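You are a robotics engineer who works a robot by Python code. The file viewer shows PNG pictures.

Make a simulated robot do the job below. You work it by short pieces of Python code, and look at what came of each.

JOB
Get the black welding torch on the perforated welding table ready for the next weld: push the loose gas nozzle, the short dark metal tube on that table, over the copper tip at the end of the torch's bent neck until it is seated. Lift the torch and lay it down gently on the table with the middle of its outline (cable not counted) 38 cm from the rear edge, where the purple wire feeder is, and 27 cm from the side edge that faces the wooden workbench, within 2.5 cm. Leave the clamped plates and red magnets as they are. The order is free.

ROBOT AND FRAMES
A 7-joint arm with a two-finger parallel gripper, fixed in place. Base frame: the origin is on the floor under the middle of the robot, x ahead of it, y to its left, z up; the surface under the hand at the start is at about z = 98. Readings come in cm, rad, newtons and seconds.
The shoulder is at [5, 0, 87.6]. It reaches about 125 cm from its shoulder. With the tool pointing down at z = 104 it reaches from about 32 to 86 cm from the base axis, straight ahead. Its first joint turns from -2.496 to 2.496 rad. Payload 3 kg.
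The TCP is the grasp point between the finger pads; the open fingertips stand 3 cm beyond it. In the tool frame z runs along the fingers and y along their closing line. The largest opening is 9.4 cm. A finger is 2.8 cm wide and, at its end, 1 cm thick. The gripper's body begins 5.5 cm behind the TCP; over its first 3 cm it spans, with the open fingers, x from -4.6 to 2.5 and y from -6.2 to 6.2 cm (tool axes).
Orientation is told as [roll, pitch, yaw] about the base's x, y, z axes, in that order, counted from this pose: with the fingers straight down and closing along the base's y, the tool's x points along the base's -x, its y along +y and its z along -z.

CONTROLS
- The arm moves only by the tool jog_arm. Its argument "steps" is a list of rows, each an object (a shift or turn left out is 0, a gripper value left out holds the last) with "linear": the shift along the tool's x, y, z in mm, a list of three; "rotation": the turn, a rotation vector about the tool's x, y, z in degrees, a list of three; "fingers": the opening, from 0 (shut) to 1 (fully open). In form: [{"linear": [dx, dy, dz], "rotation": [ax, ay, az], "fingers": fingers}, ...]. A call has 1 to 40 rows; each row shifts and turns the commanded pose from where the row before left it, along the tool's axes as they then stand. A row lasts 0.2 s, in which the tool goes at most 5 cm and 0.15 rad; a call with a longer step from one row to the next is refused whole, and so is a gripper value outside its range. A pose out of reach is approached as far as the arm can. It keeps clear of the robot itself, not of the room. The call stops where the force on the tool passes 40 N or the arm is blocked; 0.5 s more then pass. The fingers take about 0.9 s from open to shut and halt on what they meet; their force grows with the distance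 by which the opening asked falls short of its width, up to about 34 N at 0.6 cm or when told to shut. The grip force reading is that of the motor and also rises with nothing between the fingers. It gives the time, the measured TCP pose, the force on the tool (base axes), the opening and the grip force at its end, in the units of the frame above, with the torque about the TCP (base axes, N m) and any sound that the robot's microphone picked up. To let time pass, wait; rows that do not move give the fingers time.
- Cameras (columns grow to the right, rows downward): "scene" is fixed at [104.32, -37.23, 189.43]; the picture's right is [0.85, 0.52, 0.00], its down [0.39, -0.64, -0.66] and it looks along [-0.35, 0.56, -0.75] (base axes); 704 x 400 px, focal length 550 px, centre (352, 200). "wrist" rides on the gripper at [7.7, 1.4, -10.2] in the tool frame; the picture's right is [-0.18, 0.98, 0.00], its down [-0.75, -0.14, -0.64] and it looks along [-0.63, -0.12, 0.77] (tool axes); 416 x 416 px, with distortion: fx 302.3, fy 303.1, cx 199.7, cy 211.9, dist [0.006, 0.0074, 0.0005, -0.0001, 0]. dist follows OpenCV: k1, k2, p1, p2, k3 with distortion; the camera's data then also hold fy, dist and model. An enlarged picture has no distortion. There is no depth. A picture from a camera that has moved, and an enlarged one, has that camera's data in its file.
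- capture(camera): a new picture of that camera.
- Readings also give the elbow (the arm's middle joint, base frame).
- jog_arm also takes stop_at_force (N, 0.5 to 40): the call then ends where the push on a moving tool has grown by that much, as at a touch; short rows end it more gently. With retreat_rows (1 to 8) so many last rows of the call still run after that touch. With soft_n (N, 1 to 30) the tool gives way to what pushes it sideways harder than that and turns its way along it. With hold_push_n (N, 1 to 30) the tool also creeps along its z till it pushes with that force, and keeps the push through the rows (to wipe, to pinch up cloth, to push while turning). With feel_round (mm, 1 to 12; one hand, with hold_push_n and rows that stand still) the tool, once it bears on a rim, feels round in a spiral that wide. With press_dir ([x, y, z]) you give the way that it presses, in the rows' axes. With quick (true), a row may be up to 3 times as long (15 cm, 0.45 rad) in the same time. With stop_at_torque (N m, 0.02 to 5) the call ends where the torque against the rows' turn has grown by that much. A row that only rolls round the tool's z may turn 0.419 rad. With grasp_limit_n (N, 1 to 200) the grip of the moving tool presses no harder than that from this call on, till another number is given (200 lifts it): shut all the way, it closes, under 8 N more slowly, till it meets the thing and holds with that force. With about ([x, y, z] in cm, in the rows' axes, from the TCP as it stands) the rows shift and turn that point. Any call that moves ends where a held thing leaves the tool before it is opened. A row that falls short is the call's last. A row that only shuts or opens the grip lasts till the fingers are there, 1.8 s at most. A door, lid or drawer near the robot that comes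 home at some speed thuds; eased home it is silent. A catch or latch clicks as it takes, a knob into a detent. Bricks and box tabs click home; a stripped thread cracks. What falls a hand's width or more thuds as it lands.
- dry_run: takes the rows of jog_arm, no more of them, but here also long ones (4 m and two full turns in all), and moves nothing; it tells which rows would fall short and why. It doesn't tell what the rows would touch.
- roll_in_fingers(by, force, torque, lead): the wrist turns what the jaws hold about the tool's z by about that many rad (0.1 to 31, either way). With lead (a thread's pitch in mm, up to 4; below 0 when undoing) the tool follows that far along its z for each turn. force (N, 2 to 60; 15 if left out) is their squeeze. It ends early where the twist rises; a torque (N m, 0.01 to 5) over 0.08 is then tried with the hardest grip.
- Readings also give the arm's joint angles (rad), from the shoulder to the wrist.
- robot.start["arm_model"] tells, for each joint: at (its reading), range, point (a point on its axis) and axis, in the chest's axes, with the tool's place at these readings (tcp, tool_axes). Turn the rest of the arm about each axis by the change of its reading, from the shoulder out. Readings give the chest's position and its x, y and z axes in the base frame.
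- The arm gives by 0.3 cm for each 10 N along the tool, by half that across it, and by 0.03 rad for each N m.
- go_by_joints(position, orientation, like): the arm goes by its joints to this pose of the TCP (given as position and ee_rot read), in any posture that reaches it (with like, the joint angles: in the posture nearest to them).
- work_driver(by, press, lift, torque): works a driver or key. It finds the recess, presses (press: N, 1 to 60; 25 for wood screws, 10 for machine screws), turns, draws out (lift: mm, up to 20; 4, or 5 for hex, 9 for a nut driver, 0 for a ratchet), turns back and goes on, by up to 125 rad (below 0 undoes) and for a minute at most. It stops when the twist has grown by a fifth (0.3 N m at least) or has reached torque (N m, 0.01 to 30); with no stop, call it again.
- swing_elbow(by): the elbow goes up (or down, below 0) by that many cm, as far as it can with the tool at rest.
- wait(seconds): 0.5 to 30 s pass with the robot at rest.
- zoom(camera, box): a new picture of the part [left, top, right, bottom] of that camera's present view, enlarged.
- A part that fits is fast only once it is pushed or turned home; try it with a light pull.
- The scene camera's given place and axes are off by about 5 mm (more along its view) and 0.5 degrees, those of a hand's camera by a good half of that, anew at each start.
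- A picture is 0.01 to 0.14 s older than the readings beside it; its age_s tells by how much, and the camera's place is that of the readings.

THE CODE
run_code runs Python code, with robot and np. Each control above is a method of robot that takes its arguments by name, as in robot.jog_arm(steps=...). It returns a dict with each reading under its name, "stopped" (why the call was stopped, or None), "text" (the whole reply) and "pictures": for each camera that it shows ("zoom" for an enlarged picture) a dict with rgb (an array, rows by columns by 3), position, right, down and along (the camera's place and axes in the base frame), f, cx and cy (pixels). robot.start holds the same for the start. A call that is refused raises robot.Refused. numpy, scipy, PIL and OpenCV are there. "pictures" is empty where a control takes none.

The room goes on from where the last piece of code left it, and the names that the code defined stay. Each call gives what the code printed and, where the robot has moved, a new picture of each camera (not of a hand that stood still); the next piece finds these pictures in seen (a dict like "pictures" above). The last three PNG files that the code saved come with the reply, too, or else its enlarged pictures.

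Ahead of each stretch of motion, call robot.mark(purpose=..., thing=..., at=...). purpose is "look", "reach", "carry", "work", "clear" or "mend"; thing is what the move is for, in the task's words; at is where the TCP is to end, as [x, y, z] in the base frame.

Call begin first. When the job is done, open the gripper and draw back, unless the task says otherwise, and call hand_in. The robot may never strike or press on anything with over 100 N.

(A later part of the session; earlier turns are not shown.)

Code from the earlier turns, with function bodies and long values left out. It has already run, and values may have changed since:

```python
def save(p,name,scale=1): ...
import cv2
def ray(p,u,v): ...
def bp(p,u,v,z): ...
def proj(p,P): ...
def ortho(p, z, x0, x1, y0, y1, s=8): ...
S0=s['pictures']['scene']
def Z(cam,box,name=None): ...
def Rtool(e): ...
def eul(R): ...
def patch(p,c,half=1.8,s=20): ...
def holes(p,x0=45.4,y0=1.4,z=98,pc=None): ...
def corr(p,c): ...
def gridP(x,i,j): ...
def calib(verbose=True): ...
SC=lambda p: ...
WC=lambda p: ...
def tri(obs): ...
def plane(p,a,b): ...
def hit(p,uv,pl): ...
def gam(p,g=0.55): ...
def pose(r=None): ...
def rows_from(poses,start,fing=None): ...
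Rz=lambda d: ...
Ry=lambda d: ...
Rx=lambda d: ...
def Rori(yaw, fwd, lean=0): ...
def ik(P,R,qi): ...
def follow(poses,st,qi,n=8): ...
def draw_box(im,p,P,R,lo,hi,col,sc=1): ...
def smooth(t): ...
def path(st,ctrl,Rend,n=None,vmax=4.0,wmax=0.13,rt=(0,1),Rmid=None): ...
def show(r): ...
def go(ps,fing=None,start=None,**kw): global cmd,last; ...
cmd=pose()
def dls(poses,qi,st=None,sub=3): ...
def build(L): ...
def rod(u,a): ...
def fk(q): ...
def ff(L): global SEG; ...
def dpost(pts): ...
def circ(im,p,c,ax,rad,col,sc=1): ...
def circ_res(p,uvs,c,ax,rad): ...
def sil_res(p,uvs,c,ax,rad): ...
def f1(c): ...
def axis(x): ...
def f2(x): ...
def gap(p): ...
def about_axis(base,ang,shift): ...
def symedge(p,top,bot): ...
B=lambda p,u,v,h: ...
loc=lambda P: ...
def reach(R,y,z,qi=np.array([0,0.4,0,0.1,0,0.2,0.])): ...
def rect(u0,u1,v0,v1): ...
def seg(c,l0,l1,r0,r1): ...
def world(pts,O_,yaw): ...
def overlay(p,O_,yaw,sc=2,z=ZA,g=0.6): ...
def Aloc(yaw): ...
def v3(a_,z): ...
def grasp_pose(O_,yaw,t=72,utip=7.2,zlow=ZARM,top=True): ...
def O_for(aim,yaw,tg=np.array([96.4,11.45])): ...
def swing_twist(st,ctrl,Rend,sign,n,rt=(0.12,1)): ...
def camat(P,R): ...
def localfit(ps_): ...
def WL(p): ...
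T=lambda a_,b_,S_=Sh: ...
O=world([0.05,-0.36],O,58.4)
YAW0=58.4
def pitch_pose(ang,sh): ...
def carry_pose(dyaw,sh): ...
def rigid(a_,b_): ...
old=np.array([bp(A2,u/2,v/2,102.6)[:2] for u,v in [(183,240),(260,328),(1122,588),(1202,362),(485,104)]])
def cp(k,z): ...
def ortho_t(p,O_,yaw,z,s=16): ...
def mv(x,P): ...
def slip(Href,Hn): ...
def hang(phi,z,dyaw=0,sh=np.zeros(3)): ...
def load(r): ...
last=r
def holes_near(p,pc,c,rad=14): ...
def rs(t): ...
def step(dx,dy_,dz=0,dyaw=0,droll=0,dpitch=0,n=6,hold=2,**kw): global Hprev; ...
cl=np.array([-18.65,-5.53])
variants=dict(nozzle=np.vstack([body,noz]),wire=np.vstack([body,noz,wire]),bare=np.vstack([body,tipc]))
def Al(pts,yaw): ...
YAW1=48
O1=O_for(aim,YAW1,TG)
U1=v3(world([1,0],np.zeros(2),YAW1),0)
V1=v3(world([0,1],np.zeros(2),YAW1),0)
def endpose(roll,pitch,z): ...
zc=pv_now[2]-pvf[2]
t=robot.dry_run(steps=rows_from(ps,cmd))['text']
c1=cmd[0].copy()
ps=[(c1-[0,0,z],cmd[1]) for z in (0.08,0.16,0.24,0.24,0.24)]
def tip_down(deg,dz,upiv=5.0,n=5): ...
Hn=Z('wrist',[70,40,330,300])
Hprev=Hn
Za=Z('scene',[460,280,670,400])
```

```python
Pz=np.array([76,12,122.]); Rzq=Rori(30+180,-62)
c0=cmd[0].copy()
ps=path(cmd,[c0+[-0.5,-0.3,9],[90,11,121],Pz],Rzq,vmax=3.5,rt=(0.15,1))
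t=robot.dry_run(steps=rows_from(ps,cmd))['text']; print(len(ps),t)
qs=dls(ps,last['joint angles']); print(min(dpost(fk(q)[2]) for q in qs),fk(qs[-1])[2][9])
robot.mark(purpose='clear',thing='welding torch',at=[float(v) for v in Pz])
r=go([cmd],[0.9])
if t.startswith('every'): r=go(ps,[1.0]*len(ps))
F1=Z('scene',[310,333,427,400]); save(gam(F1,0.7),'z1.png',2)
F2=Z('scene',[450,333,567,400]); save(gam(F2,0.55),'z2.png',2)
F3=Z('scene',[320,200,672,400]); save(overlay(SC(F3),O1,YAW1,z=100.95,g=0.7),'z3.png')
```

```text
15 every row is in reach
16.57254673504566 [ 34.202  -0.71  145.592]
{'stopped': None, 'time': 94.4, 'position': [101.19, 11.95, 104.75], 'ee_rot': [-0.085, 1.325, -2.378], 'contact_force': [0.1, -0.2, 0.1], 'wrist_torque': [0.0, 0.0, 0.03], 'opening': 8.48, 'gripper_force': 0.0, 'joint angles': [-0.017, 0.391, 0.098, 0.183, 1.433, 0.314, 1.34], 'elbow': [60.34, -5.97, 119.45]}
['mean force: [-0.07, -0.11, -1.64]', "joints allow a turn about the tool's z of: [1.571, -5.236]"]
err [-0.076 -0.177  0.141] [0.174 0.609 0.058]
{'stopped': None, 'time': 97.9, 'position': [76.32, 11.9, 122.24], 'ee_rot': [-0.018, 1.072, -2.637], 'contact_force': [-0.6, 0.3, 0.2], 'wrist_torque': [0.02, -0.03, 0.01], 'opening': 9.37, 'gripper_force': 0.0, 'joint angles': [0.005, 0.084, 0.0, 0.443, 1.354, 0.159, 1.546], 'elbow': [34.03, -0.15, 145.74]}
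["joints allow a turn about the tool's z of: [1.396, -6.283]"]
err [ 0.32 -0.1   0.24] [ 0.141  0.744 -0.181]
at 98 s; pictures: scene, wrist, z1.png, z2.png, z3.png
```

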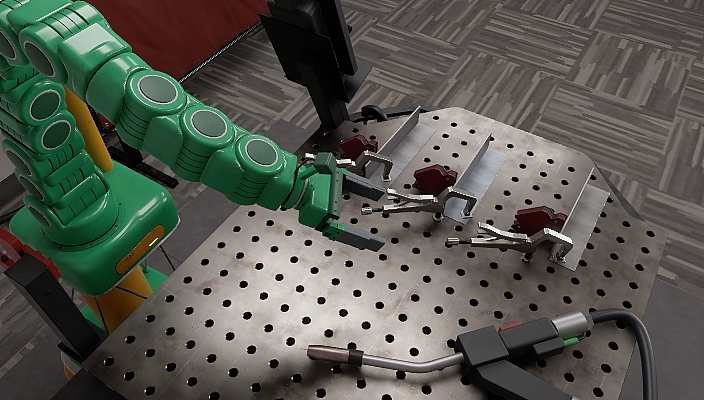

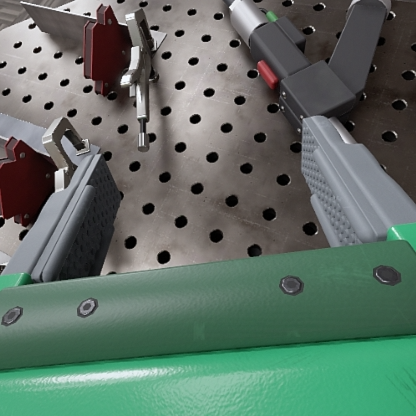

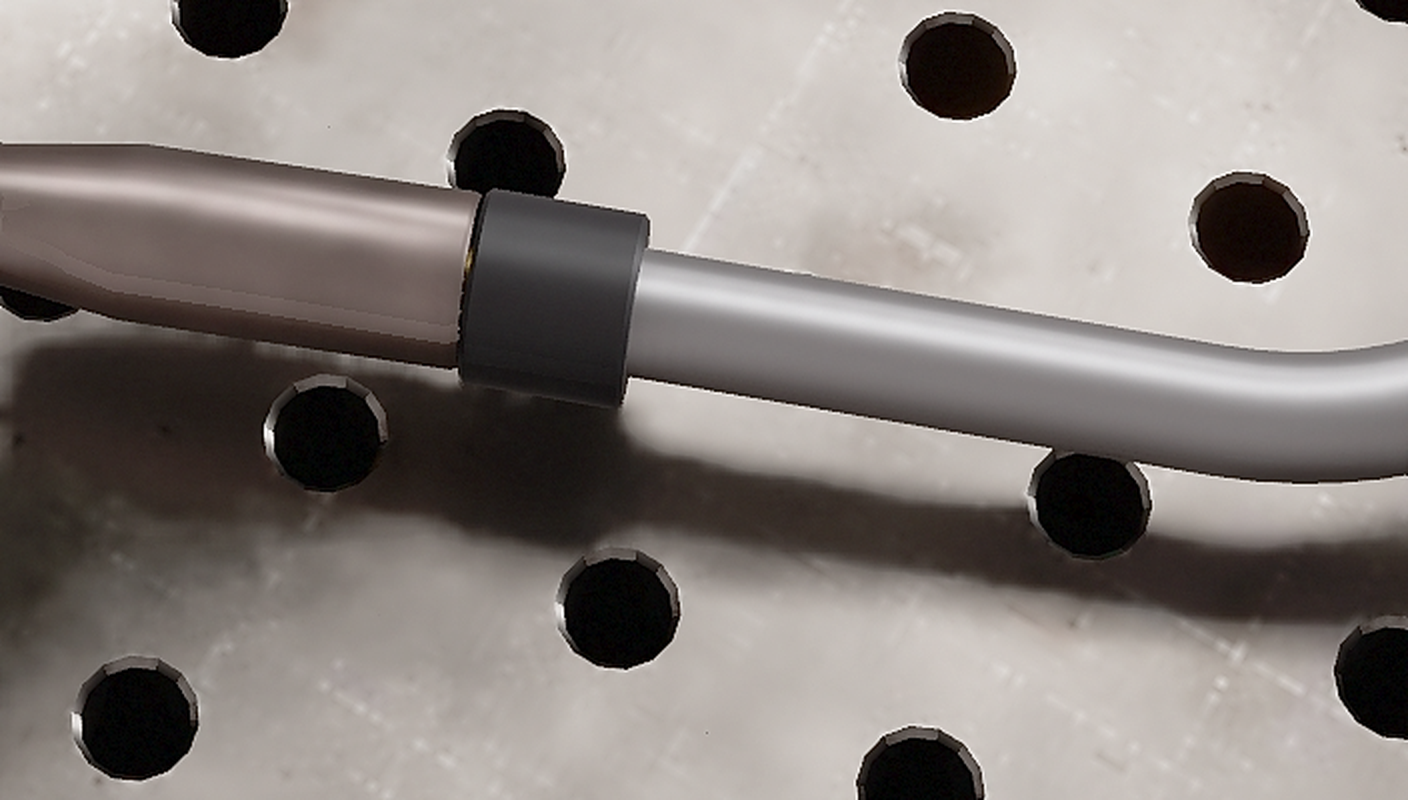

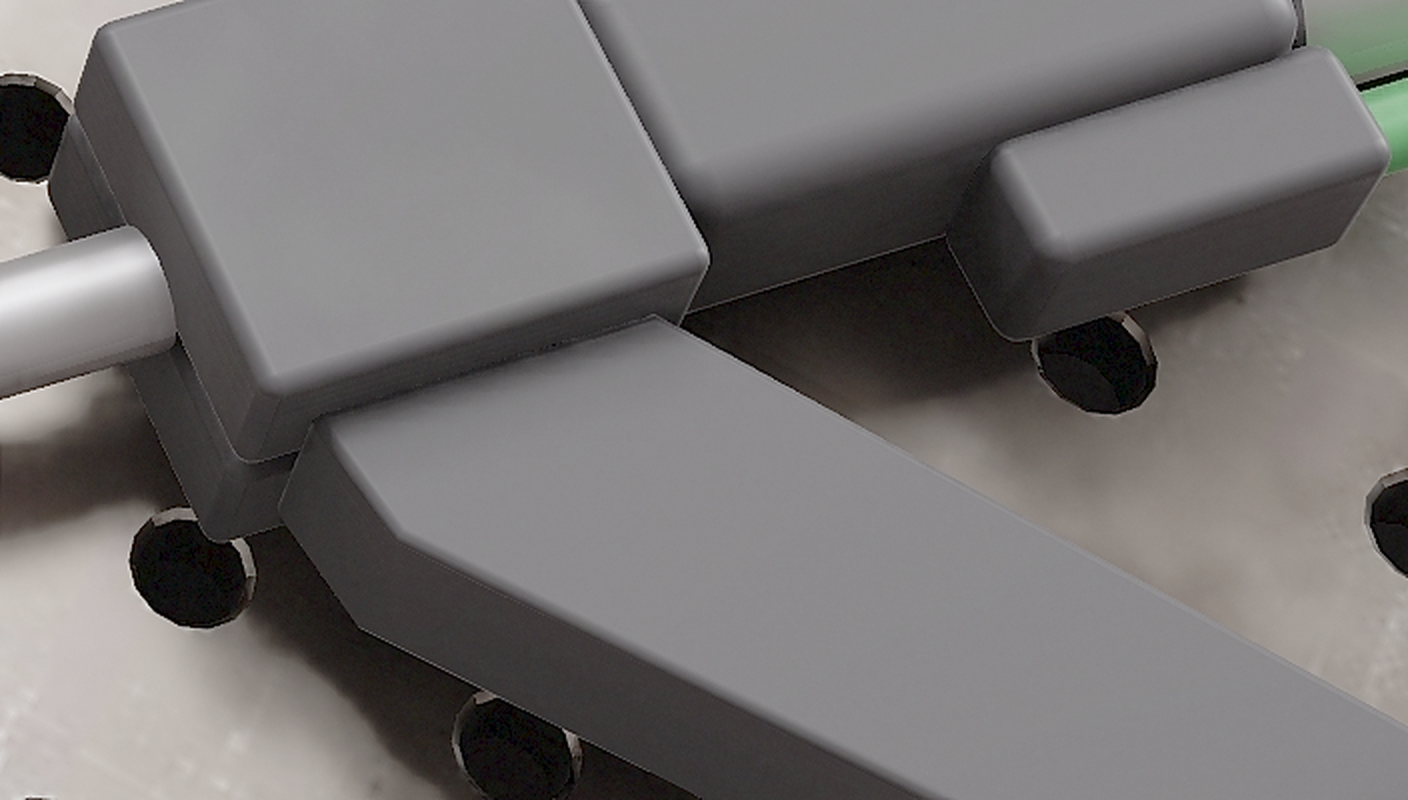

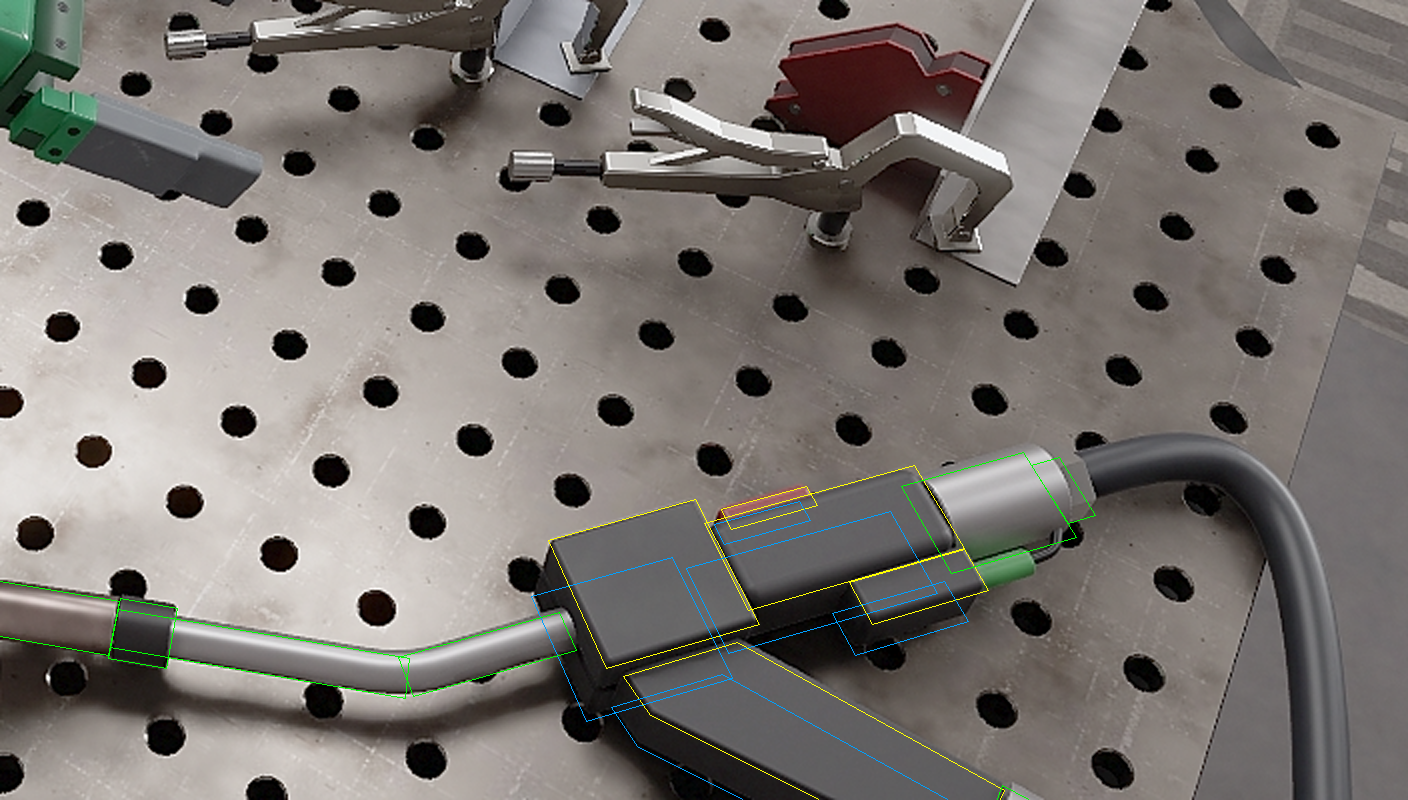

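```python
r=robot.wait(seconds=3)
F4=Z('scene',[285,322,402,389]); save(gam(F4,0.7),'z1.png',2)
F5=Z('scene',[450,333,567,400]); print('drift',cv2.phaseCorrelate(F2['rgb'].mean(2),F5['rgb'].mean(2))[0])
new=np.array([bp(SC(F2),u/2,v/2,102.6)[:2] for u,v in [(317,419),(400,538),(656,314)]])
cw=bp(SC(F1),471/2,283/2,101.2)[:2]; cold=world(cl,O,YAW0)
ang,tt,e=rigid(np.vstack([old[[0,1,4]],cold]),np.vstack([new,cw])); O4=Rz(ang)[:2,:2]@O+tt; YAW4=YAW0+ang; print(O4,YAW4,e)
for k,v in variants.items():
    w=world(v,O4,YAW4); c=(w.min(0)+w.max(0))/2; print(k,c,'from rear',round(c[1]+26.7,1),'from side',round(123.45-c[0],1))
S9=robot.capture(camera='scene')['pictures']['scene']
a_=gam(S0,0.7).mean(2); b_=gam(S9,0.7).mean(2)
save(np.stack([a_,b_,b_],-1).astype(np.uint8)[80:300,270:680],'z2.png',3)
```

```text
drift (-0.0008087134778520522, -0.004217754062011636)
[98.062  8.46 ] 48.47621970062861 0.03410754668738036
nozzle [96.015 11.286] from rear 38.0 from side 27.4
wire [95.608 11.286] from rear 38.0 from side 27.8
bare [96.414 11.824] from rear 38.5 from side 27.0
at 101 s; pictures: scene, wrist, z1.png, z2.png
```

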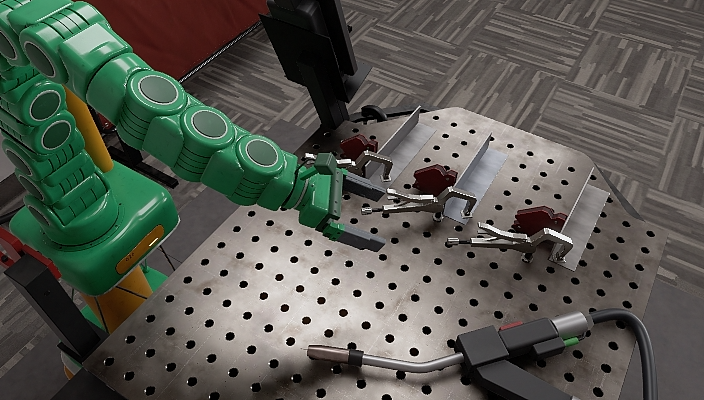

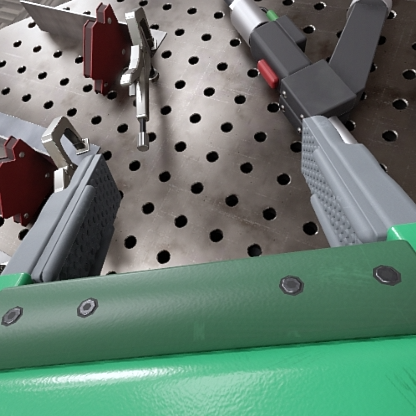

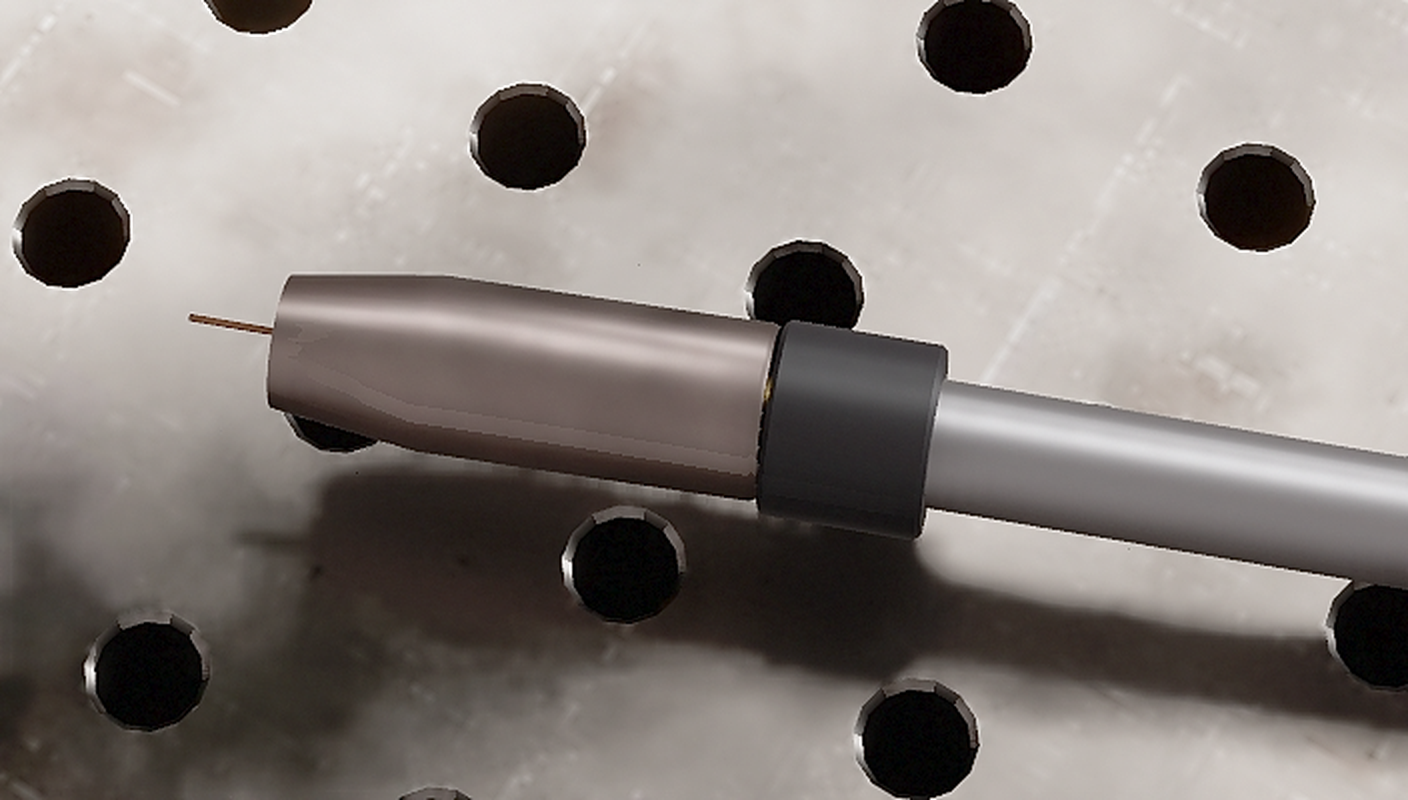

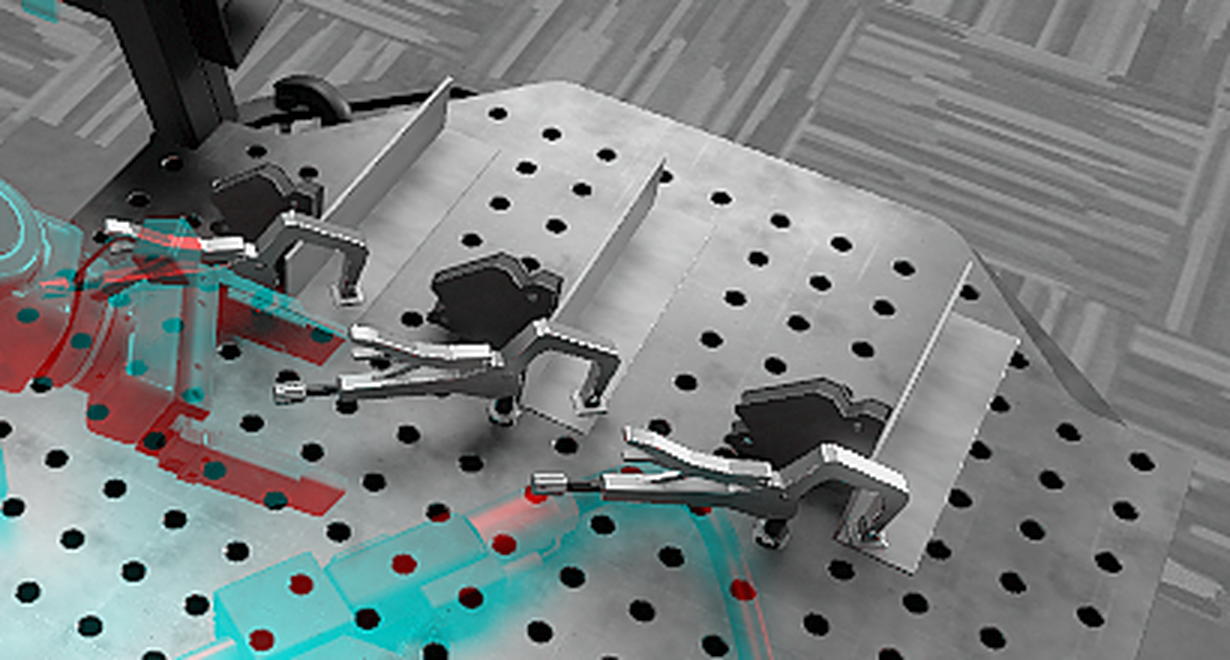

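Request:
hand_in()

```text
Handed in.
```

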